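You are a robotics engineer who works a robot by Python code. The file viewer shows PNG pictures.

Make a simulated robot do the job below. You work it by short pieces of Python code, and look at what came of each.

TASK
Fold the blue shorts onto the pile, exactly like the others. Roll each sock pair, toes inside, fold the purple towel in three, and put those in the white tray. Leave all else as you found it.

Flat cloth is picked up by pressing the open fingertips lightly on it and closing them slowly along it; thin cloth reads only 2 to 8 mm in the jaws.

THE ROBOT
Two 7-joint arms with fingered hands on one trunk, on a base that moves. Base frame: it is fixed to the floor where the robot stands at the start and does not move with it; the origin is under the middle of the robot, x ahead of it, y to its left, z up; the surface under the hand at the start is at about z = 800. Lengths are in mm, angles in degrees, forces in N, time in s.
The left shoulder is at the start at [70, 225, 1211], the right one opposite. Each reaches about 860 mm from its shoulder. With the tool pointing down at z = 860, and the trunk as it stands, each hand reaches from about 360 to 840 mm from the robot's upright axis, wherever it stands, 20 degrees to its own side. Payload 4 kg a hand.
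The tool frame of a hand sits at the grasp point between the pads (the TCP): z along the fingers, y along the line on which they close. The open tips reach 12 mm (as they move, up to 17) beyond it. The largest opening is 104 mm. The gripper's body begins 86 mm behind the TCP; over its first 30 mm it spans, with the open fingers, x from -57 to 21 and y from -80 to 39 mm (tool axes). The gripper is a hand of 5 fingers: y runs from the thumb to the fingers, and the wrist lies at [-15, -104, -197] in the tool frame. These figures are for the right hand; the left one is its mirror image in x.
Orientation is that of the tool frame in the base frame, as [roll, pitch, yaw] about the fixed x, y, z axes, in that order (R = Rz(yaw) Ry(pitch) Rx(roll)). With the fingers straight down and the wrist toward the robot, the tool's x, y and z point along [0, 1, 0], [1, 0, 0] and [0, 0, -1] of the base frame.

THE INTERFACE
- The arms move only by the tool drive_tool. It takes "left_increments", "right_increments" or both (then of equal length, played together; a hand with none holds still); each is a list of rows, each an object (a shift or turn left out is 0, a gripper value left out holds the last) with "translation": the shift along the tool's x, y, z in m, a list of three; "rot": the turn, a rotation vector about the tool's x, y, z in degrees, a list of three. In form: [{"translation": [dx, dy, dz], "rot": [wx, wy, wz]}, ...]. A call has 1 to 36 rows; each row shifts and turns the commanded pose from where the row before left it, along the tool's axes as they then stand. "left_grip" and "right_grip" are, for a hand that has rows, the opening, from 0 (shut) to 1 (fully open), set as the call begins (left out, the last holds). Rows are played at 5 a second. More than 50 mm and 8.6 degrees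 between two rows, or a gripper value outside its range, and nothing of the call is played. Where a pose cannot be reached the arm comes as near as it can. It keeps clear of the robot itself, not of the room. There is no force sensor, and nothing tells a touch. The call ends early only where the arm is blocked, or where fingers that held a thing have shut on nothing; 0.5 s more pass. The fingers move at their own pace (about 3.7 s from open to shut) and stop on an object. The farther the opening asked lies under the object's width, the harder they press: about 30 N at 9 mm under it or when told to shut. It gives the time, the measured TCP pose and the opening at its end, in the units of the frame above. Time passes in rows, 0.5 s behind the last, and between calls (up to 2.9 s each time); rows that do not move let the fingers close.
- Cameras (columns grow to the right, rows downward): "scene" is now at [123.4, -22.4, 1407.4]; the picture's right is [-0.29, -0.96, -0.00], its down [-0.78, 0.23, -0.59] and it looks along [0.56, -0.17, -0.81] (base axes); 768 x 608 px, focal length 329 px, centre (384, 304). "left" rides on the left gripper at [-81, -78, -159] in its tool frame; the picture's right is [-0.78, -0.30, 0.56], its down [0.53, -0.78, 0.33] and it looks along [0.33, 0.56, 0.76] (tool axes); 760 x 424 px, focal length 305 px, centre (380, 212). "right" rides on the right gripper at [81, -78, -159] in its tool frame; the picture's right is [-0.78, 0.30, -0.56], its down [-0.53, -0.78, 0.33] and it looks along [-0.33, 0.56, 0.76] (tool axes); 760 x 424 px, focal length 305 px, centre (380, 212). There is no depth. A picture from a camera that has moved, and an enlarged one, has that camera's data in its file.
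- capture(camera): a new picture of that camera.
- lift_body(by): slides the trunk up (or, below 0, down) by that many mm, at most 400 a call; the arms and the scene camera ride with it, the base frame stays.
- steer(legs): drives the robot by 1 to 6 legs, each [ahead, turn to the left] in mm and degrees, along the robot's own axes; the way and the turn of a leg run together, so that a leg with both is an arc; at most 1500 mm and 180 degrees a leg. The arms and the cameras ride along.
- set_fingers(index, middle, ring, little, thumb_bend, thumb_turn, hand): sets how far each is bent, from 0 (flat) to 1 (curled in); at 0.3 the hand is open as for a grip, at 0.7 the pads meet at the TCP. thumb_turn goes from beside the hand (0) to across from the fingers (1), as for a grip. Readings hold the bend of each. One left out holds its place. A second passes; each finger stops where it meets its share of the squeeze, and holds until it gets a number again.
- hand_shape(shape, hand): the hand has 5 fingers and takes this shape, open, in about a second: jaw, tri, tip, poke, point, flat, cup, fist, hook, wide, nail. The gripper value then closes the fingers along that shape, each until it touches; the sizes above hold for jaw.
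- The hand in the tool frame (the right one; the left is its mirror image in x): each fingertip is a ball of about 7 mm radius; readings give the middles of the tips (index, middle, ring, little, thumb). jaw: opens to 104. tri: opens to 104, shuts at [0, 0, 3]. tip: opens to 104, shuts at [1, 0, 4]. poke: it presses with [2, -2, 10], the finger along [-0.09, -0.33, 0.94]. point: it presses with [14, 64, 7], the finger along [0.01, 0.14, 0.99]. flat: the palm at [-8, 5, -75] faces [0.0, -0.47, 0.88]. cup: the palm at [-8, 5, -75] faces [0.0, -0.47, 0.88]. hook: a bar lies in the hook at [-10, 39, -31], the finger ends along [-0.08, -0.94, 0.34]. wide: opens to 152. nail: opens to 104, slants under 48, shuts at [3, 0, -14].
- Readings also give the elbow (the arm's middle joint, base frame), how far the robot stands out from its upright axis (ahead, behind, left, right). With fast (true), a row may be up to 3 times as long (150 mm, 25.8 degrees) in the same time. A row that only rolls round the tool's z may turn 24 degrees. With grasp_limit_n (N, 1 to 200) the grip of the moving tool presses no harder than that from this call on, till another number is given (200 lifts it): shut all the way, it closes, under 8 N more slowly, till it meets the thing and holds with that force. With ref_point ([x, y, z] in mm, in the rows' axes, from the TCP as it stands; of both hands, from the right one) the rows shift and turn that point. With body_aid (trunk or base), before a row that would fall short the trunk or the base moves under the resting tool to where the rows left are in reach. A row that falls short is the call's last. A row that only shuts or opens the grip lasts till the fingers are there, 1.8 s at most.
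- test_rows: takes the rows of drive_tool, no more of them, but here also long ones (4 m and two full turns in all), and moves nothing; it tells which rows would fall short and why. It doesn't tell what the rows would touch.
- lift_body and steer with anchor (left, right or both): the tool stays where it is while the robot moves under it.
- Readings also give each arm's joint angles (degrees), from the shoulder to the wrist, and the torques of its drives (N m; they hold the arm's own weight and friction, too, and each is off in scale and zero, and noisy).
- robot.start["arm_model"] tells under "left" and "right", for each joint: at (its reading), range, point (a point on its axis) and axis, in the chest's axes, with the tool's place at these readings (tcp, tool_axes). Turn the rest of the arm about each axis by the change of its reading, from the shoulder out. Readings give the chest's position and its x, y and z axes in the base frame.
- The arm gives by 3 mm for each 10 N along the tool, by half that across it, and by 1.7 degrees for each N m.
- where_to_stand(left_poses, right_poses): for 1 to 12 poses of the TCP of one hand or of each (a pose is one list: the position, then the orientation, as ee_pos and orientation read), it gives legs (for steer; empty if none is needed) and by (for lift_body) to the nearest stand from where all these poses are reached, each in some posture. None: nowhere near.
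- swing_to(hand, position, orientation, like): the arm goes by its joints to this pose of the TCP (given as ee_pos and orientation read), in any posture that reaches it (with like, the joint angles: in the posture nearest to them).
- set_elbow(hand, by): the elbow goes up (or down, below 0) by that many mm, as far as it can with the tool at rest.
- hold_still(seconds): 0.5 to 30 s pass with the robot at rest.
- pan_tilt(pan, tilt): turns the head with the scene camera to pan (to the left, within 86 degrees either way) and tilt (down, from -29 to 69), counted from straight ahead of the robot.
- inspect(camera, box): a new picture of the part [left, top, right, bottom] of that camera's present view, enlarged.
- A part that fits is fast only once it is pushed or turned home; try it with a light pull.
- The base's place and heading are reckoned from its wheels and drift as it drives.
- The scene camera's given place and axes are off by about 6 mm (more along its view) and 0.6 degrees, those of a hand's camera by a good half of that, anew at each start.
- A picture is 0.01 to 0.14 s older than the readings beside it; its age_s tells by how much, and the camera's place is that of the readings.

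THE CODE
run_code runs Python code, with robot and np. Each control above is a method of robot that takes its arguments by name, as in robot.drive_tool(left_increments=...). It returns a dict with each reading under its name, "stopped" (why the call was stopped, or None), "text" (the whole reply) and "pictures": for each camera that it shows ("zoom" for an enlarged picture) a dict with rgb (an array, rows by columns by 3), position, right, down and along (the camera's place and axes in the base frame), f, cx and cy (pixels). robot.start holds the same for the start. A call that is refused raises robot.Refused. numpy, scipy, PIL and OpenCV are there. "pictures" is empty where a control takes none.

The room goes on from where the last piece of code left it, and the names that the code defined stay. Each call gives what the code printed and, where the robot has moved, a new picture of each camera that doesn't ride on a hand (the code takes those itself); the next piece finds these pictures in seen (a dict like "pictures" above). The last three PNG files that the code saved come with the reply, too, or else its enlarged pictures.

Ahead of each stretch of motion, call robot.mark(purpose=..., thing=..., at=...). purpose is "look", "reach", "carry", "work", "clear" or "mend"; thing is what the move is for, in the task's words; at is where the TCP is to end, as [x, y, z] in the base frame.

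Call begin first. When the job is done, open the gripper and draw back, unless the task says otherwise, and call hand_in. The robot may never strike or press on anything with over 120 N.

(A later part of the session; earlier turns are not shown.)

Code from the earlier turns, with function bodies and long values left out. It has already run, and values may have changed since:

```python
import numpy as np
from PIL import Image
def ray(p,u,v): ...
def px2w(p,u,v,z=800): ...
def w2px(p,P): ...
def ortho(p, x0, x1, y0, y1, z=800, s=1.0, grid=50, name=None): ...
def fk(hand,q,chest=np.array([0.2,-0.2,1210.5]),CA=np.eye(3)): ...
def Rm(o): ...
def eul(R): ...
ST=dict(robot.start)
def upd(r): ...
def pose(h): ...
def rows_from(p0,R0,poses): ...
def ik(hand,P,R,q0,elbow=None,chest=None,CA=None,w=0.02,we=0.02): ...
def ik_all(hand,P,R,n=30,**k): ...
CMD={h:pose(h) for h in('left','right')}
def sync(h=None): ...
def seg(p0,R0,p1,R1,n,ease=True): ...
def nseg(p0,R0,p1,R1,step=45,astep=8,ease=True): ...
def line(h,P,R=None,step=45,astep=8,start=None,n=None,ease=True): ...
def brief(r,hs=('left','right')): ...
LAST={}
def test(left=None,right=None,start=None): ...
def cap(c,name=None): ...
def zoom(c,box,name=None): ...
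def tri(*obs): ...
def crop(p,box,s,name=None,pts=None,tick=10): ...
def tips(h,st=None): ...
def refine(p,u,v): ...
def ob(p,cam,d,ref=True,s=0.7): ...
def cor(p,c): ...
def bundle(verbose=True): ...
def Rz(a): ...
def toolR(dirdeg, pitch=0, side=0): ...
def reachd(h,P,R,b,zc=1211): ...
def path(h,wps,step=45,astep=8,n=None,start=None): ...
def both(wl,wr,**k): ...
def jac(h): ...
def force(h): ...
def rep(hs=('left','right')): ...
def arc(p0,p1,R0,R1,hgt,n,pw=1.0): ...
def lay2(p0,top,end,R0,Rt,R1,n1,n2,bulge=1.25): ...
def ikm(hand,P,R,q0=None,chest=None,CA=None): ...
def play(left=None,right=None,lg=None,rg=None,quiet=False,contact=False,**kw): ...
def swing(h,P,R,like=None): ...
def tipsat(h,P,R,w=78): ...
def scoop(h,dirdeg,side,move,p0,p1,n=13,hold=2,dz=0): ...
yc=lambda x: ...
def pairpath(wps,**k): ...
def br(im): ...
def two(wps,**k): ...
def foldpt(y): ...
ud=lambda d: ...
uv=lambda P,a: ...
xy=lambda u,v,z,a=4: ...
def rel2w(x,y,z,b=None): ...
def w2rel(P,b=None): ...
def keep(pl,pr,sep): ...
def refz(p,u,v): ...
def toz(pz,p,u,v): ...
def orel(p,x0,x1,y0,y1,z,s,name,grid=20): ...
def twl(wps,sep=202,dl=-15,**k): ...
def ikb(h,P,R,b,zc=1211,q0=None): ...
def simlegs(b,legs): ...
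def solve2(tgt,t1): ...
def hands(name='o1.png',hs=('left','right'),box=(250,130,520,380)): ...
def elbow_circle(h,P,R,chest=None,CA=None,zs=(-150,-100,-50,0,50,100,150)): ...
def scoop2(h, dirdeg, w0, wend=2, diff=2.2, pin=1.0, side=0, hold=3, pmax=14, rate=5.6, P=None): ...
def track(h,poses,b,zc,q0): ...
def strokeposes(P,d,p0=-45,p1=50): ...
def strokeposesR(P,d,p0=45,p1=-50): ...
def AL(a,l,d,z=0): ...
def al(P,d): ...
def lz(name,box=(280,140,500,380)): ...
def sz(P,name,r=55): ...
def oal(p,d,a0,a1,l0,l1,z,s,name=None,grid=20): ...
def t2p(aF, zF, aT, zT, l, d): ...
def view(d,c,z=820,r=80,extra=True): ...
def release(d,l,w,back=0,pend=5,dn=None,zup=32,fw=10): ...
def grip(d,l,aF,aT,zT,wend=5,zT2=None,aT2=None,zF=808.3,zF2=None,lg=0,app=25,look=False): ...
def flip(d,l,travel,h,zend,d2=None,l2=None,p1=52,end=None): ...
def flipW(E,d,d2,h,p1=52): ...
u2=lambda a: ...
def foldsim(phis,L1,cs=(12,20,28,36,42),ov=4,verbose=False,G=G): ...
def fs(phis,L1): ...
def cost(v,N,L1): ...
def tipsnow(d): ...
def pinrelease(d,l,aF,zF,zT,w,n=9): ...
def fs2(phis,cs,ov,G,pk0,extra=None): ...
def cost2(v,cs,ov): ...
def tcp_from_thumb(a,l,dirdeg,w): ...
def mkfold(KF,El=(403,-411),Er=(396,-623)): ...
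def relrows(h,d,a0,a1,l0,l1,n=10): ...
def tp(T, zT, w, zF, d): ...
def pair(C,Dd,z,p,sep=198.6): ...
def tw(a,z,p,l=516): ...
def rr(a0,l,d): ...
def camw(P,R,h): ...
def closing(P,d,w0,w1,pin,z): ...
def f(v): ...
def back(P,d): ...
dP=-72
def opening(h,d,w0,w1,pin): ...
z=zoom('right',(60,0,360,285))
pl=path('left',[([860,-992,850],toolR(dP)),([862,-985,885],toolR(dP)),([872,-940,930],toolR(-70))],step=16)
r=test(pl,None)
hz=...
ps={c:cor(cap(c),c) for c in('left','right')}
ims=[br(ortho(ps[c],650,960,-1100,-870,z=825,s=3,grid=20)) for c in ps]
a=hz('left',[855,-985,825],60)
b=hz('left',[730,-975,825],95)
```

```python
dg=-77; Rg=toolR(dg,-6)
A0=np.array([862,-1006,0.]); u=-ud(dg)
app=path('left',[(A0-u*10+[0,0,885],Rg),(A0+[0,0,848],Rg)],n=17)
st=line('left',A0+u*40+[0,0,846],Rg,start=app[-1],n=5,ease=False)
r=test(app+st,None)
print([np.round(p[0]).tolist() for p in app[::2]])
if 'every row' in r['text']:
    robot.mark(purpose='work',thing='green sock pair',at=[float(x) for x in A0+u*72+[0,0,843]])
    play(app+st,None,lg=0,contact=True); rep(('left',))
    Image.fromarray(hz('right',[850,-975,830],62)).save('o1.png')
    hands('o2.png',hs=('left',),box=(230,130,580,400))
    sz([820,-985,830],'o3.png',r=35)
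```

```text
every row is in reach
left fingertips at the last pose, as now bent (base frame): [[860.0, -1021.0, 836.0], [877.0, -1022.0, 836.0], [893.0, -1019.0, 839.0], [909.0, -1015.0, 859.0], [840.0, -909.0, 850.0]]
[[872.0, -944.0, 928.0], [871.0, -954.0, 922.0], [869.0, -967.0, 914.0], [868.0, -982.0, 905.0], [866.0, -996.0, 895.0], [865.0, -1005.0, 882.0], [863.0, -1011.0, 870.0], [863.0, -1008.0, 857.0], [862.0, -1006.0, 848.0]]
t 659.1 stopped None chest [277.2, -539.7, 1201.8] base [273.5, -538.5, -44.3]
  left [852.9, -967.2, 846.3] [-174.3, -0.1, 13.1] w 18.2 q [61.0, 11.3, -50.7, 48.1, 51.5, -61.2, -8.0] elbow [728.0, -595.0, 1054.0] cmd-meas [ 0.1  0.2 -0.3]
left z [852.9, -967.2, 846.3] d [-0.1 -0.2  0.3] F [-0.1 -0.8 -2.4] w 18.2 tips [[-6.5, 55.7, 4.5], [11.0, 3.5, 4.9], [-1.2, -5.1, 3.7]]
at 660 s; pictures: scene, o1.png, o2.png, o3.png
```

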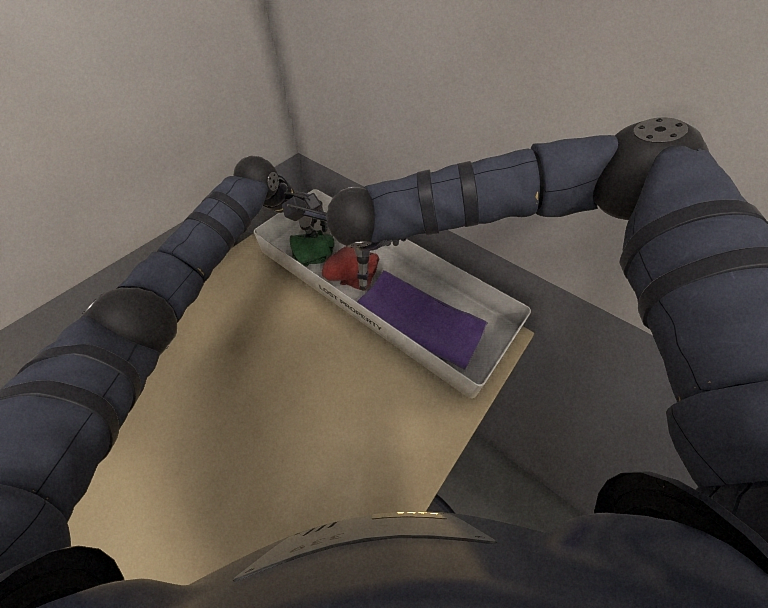

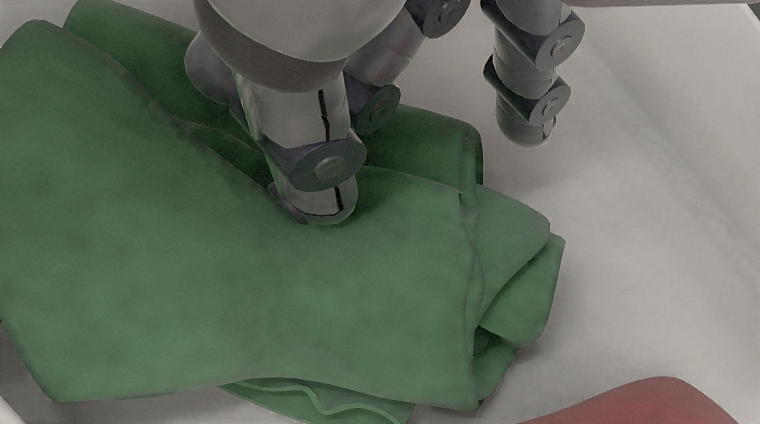

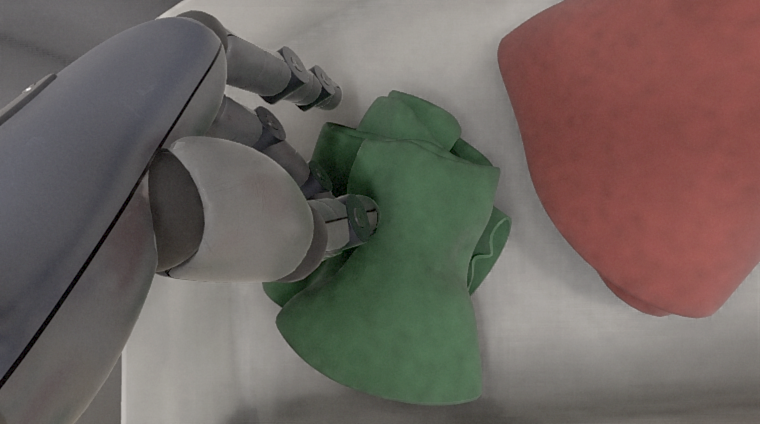

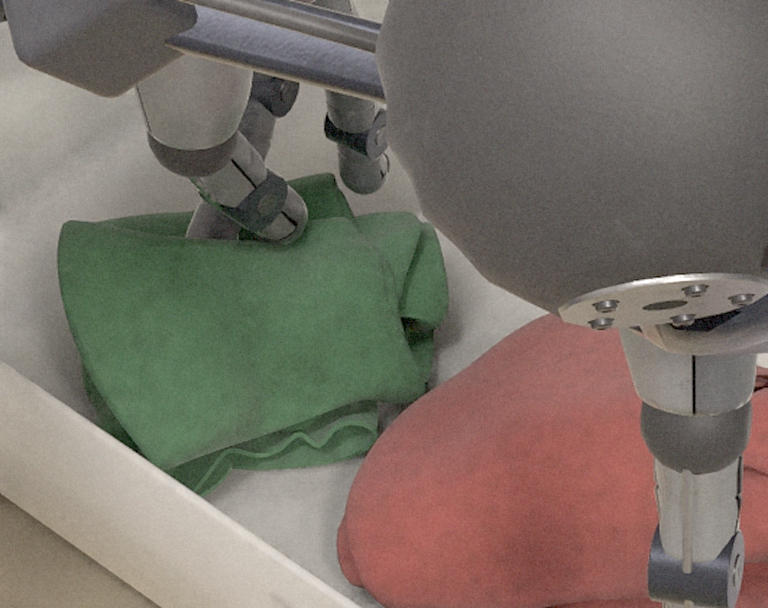

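```python
print(LAST['r']['text'])
ps={c:cor(cap(c),c) for c in('left','right')}
for c in ps: print(c,ps[c]['position'])
ims=[br(ortho(ps[c],740,960,-1090,-870,z=828,s=3.2,grid=20)) for c in ps]
Image.fromarray(np.hstack(ims)).save('o1.png')
z=zoom('left',(330,150,500,260)); Image.fromarray(br(z['rgb'])).save('o2.png')
z=zoom('right',(100,0,290,130)); Image.fromarray(br(z['rgb'])).save('o3.png')
```

```text
time_s: 659.1
left_ee_pos: [852.9, -967.2, 846.3]
left_orientation: [-174.3, -0.1, 13.1]
left_width: 18.2
left_shape: jaw
left_bend: [0.32, 0.71, 0.72, 0.72, 0.7, 1.0]
left_fingertips: [[-6.5, 55.7, 4.5], [11.0, 3.5, 4.9], [26.5, 0.3, -0.4], [42.9, 1.2, -11.7], [-1.2, -5.1, 3.7]]
left_joint angles: [61.0, 11.3, -50.7, 48.1, 51.5, -61.2, -8.0]
left_joint torques: [19.6, -0.5, 5.03, 3.59, 0.28, 0.44, 0.17]
left_elbow: [728.0, -595.0, 1054.0]
right_ee_pos: [645.5, -950.8, 924.6]
right_orientation: [180.0, -0.3, 21.8]
right_width: 96.0
right_shape: jaw
right_bend: [0.31, 0.3, 0.3, 0.3, 0.34, 0.97]
right_fingertips: [[6.1, 57.6, 2.4], [-10.6, 59.0, 4.4], [-27.1, 59.8, 0.1], [-42.0, 57.7, -18.5], [-0.2, -60.7, 0.8]]
right_joint angles: [91.3, 17.1, -105.6, 99.9, 53.2, -87.3, 112.5]
right_joint torques: [16.6, -0.05, 6.71, -0.34, -0.74, -0.35, 0.04]
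right_elbow: [345.0, -1030.0, 1204.0]
left joints allow a turn about the tool's z of: [20.0, -80.0]
trunk travel left (down, up): [-697.0, 243.0]
robot x, y, heading: [273.5, -538.5, -44.3]
stands out: [770.0, 270.0, 360.0, 370.0]
chest position: [277.2, -539.7, 1201.8]
chest axes: [[0.7164, -0.6977, -0.0001], [0.6977, 0.7164, -0.0001], [0.0002, 0.0, 1.0]]
head pan, tilt: [-6.0, 55.9]
left [ 764.9 -925.4 1006.7]
right [ 689.5 -848.3 1084.1]
at 664 s; pictures: o1.png, o2.png, o3.png
```

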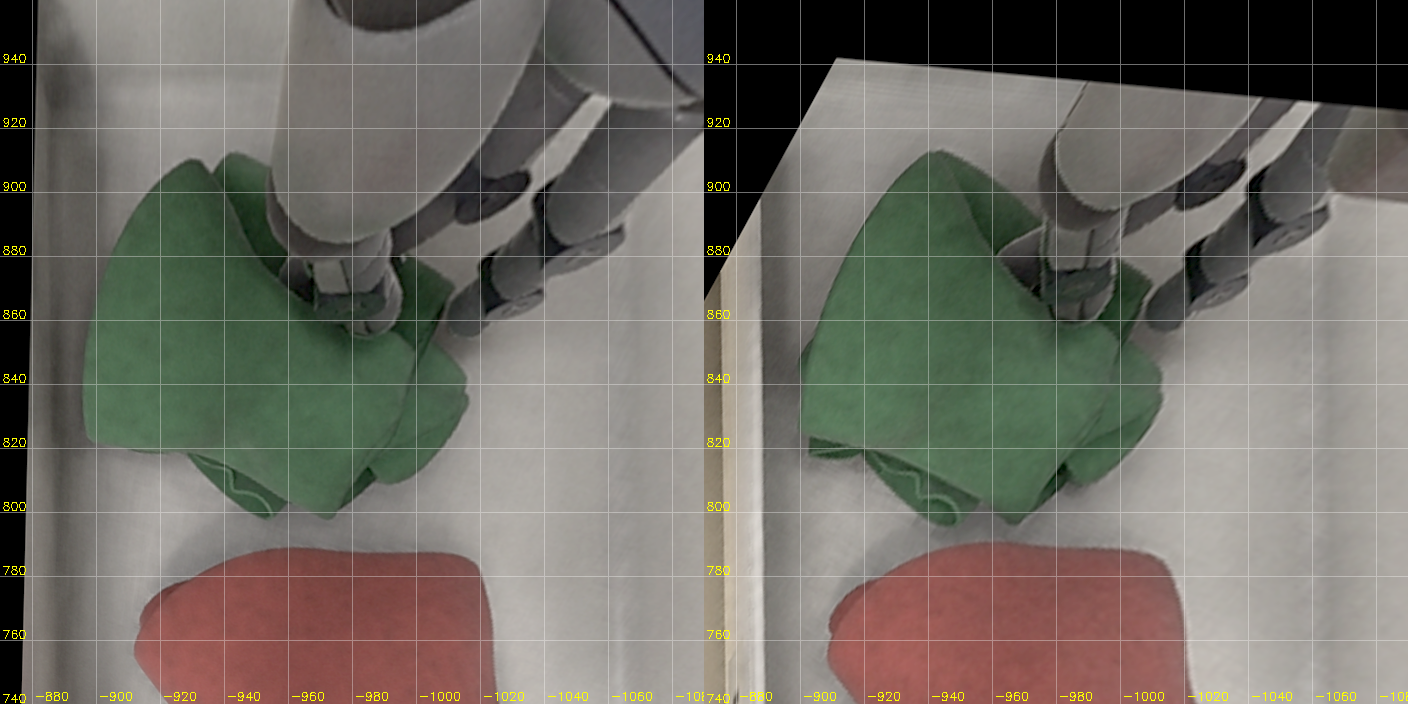

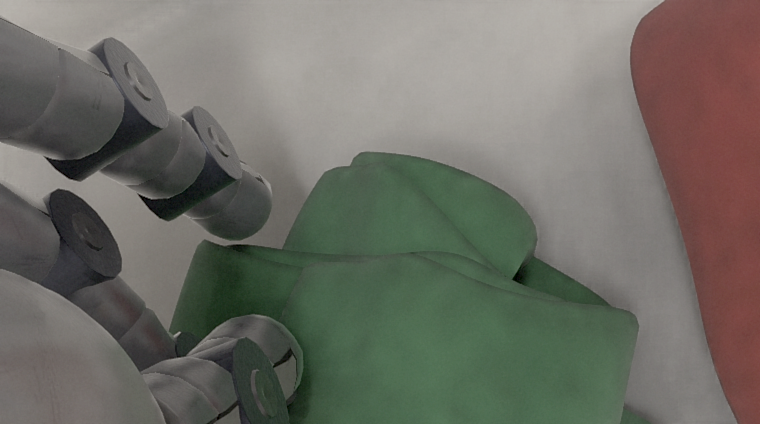

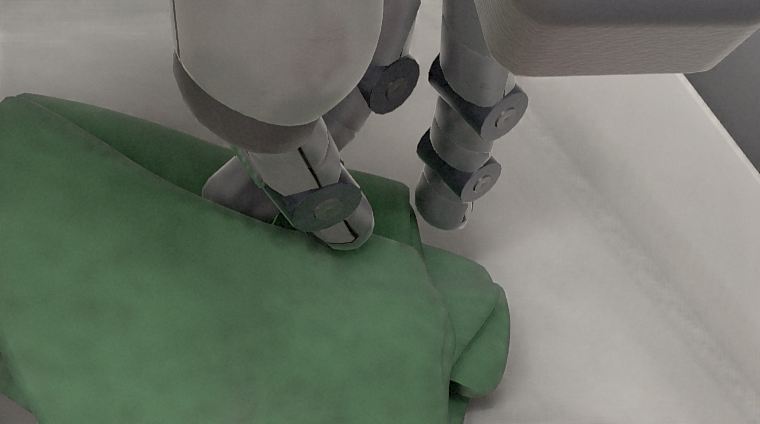

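```python
P=CMD['left'][0]
pl=path('left',[(P+[8,-10,10],Rg),(P+[14,-10,45],Rg),([875,-945,925],toolR(-70))],step=14)
r=test(pl,None)
if 'every row' in r['text']:
    robot.mark(purpose='mend',thing='green sock pair',at=[875,-945,925])
    play(pl,None,lg=50/104); print(ST['left_bend'])
    ps={c:cor(cap(c),c) for c in('left','right')}
    for c in ps: print(c,ps[c]['position'])
    ims=[br(ortho(ps[c],740,960,-1090,-870,z=828,s=3.2,grid=20)) for c in ps]
    Image.fromarray(np.hstack(ims)).save('o1.png')
    Image.fromarray(hz('right',[850,-960,830],62)).save('o2.png')
    sz([830,-965,830],'o3.png',r=32)
```

```text
every row is in reach
left fingertips at the last pose, as now bent (base frame): [[886.0, -991.0, 919.0], [884.0, -938.0, 923.0], [909.0, -958.0, 925.0], [924.0, -953.0, 937.0], [878.0, -956.0, 928.0]]
t 668.1 stopped None chest [277.3, -539.8, 1201.8] base [273.5, -538.5, -44.3]
  left [875.9, -945.0, 924.5] [-179.8, -0.1, 19.9] w 49.5 q [61.1, 19.8, -47.2, 64.9, 48.3, -67.0, 4.0] elbow [755.0, -554.0, 1061.0] cmd-meas [-0.9  0.   0.5]
[0.51, 0.5, 0.51, 0.51, 0.51, 1.0]
left [ 778.1 -899.6 1078.8]
right [ 689.5 -848.6 1084. ]
at 669 s; pictures: scene, o1.png, o2.png, o3.png
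```

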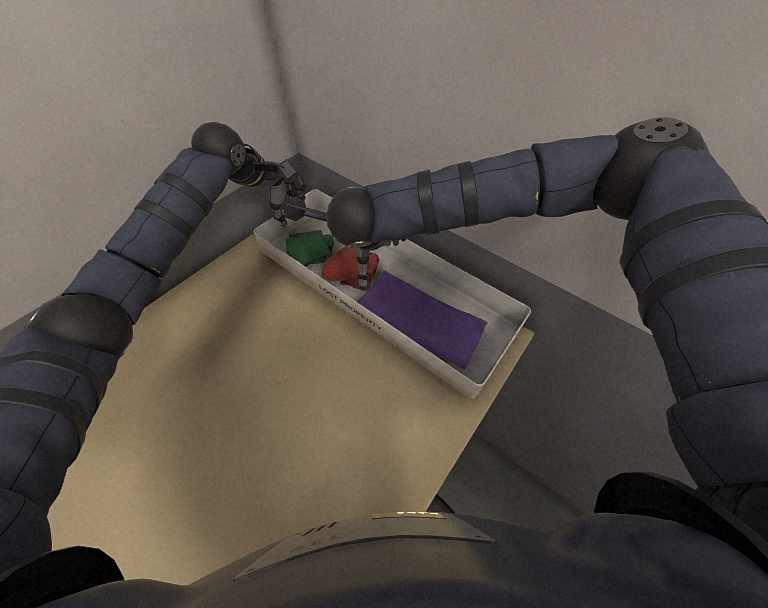

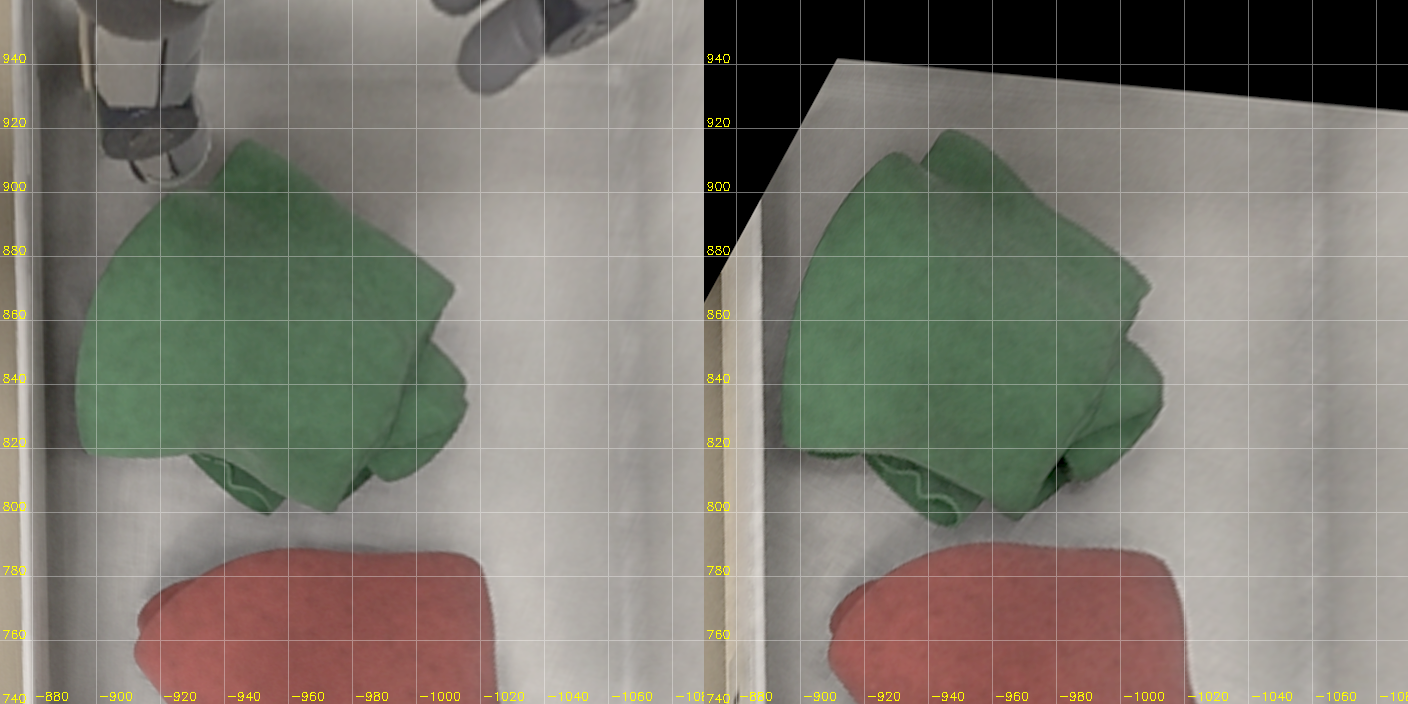

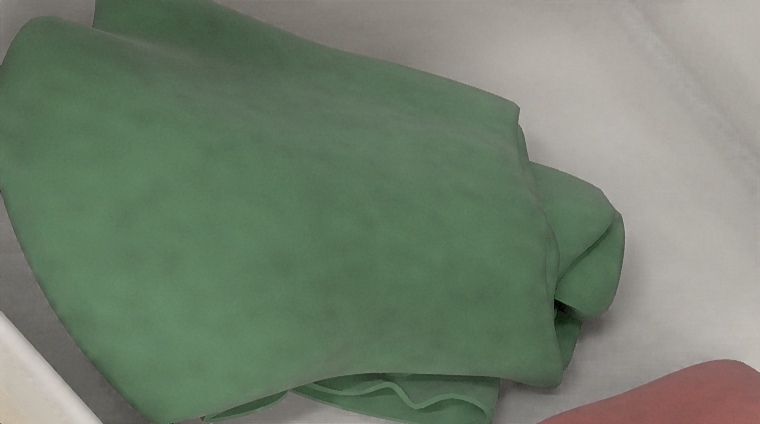

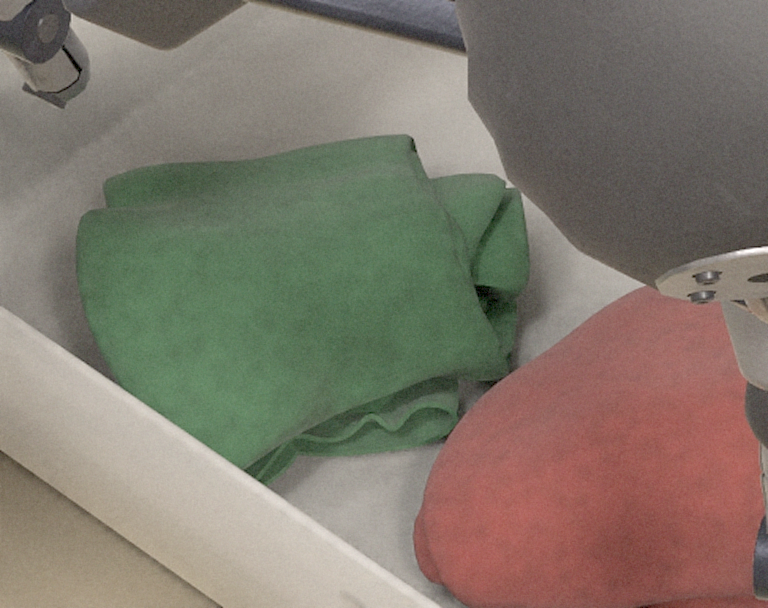

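```python
Image.fromarray(hz('left',[855,-960,830],62)).save('o1.png')
Image.fromarray(hz('right',[830,-990,830],28)).save('o2.png')
sz([835,-995,830],'o3.png',r=16);
```

```text
at 672 s; pictures: o1.png, o2.png, o3.png
```

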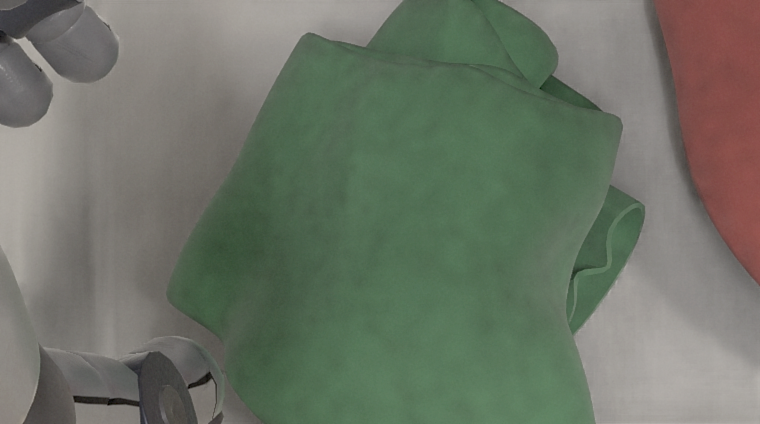

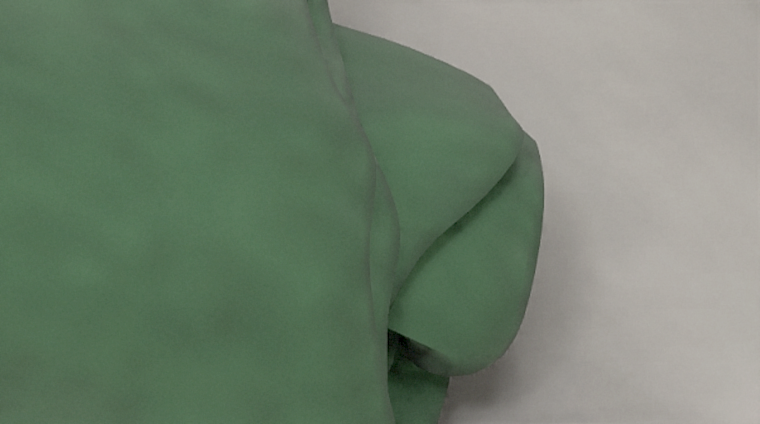

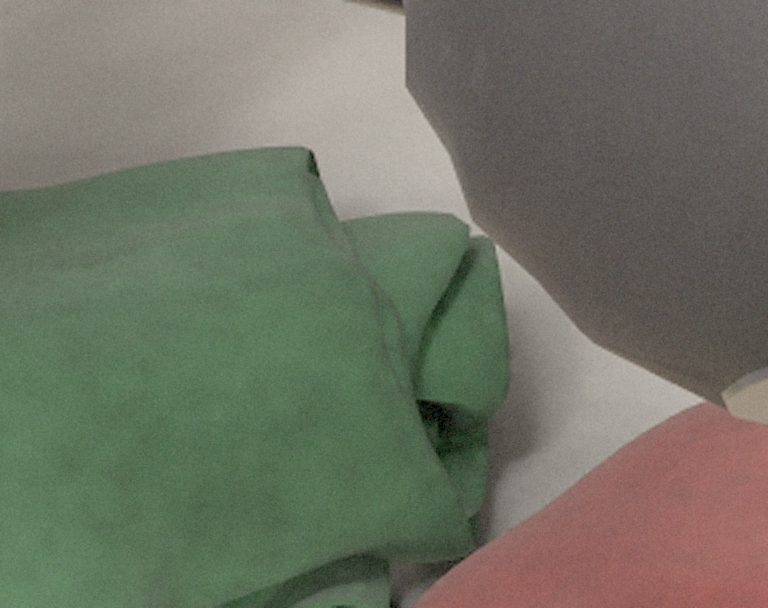

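```python
pl=line('left',[800,-750,960],toolR(-58),n=11); pr=line('right',[612,-815,960],toolR(-60),n=11)
print([round(np.linalg.norm(camw(*a,'left')-camw(*b,'right'))) for a,b in zip(pl,pr)])
tr=track('right',pr,ST['robot x, y, heading'],1201,ST['right_joint angles']); print([t[2].tolist() for t in tr[::2]],tr[-1])
r=test(pl,pr)
if 'every row' in r['text'] and min(t[2][1] for t in tr)>-1038:
    robot.mark(purpose='clear',thing='white tray',at=[800,-750,960])
    play(pl,pr,lg=1,rg=1)
    Image.fromarray(np.hstack([br(cap(c)['rgb']) for c in('left','right')])).save('o1.png')
    sz([680,-985,830],'o2.png',r=110)
```

```text
[94, 90, 86, 81, 76, 70, 65, 60, 56, 53, 51]
[[349.0, -1023.0, 1222.0], [357.0, -1016.0, 1237.0], [367.0, -1005.0, 1255.0], [379.0, -991.0, 1273.0], [389.0, -978.0, 1283.0], [396.0, -970.0, 1288.0]] (array([ 107,    3, -112,  114,   67,  -87,  130]), np.float64(0.0), array([ 396., -970., 1288.]), 26)
every row is in reach
left fingertips at the last pose, as now bent (base frame): [[813.0, -781.0, 956.0], [827.0, -772.0, 956.0], [841.0, -764.0, 960.0], [855.0, -757.0, 972.0], [783.0, -722.0, 957.0]]
right fingertips at the last pose, as now bent (base frame): [[646.0, -863.0, 957.0], [632.0, -872.0, 956.0], [619.0, -881.0, 960.0], [603.0, -887.0, 979.0], [582.0, -764.0, 959.0]]
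t 676.5 stopped None chest [277.4, -539.7, 1201.5] base [273.5, -538.5, -44.3]
  left [800.2, -750.5, 959.5] [-179.9, 0.0, 31.8] w 98.8 q [42.3, 50.2, -39.4, 119.3, 47.0, -81.7, 35.2] elbow [770.0, -363.0, 1049.0] cmd-meas [-0.2  0.5  0.5]
  right [612.0, -815.7, 959.7] [179.7, 0.0, 29.8] w 96.0 q [93.7, 6.9, -101.5, 114.7, 57.9, -99.7, 124.1] elbow [392.0, -994.0, 1219.0] cmd-meas [0.  0.7 0.3]
at 677 s; pictures: scene, o1.png, o2.png
```

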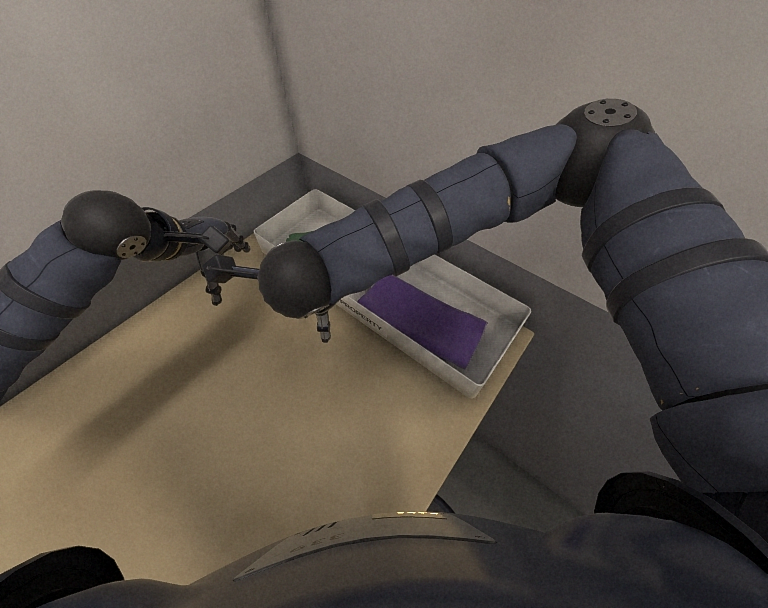

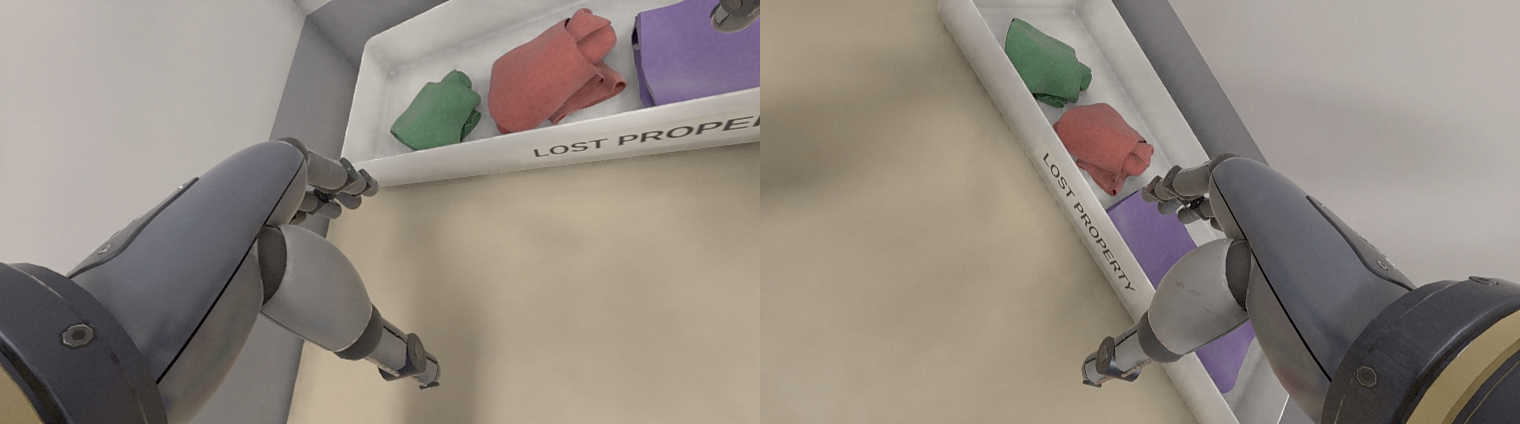

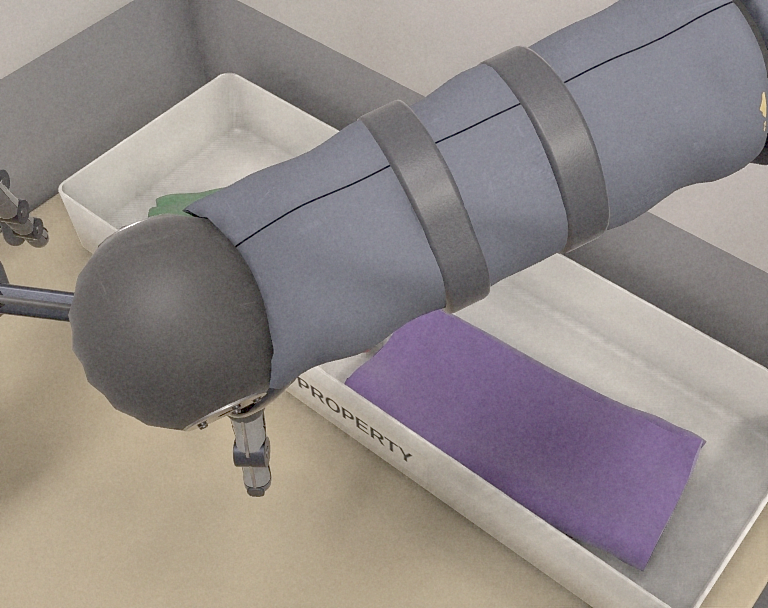

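```python
robot.mark(purpose='look',thing='blue shorts',at=[800,-750,960])
upd(robot.pan_tilt(pan=84,tilt=34))
sz([760,360,840],'o1.png',r=60)
z=zoom('left',(370,0,700,184)); Image.fromarray(br(z['rgb'])).save('o2.png')
```

```text
at 680 s; pictures: scene, o1.png, o2.png
```

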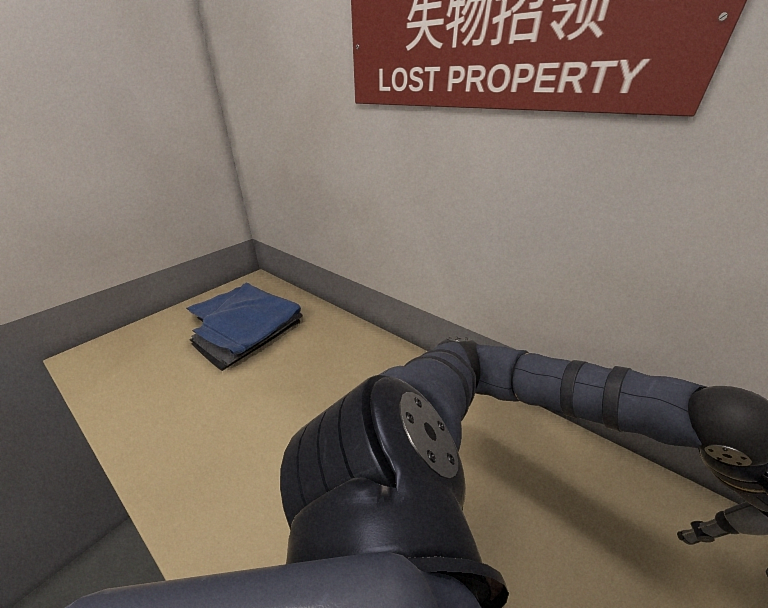

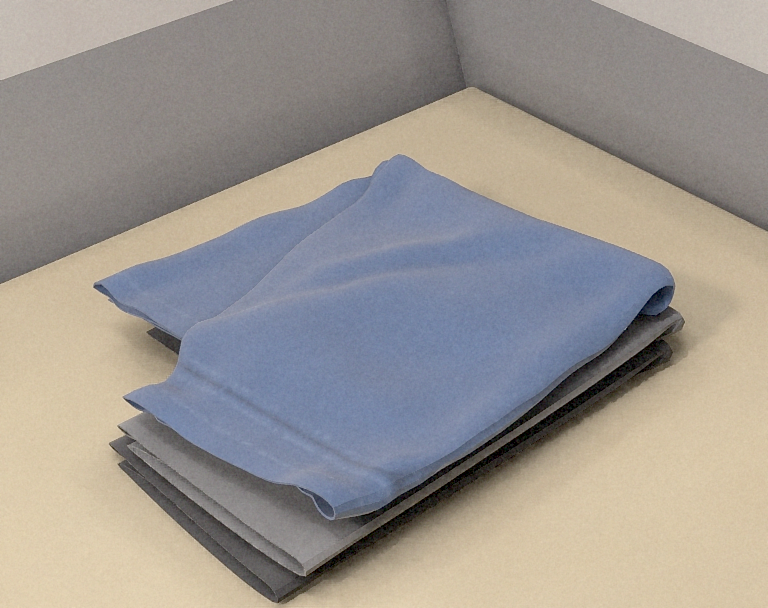

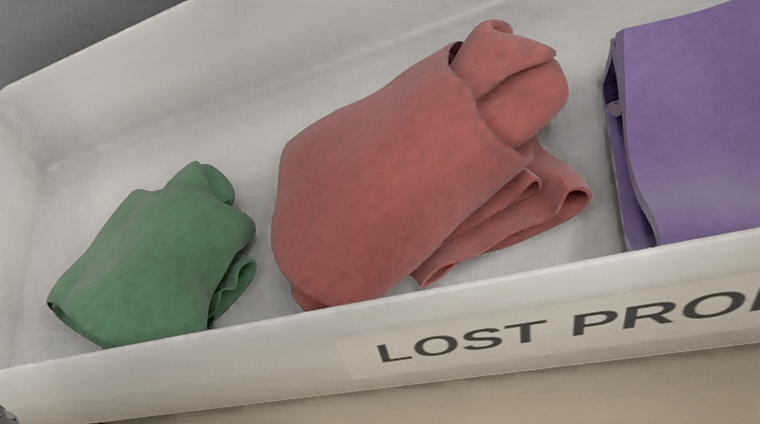

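```python
z=sz([760,360,840],None,r=60)
a=ortho(z,540,980,140,600,z=835,s=1.6,grid=50); b=ortho(z,540,980,140,600,z=860,s=1.6,grid=50)
Image.fromarray(np.hstack([br(a),br(b)])).save('o1.png'); print(z['position'])
```

```text
[ 383.4 -518.5 1436.7]
at 682 s; pictures: o1.png
```

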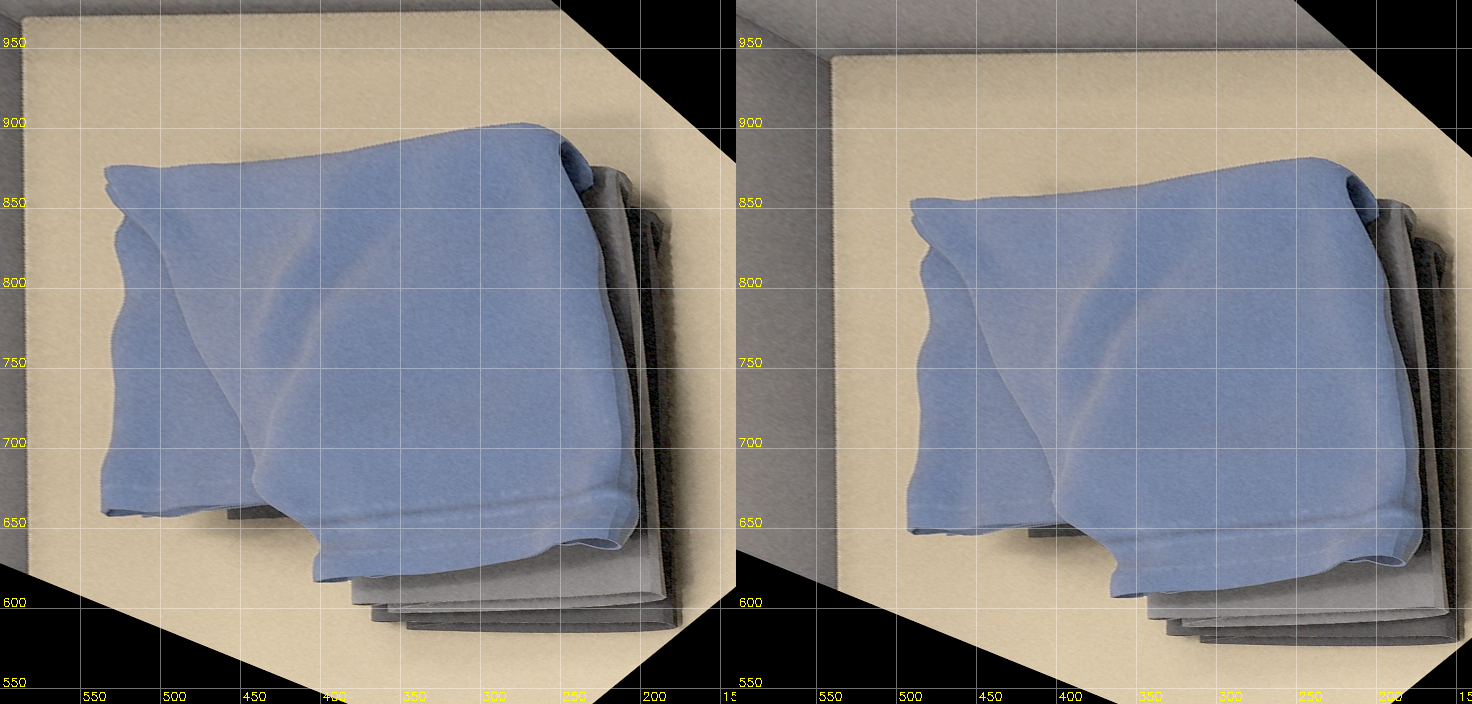

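Request:
hand_in()

```text
Handed in.
```

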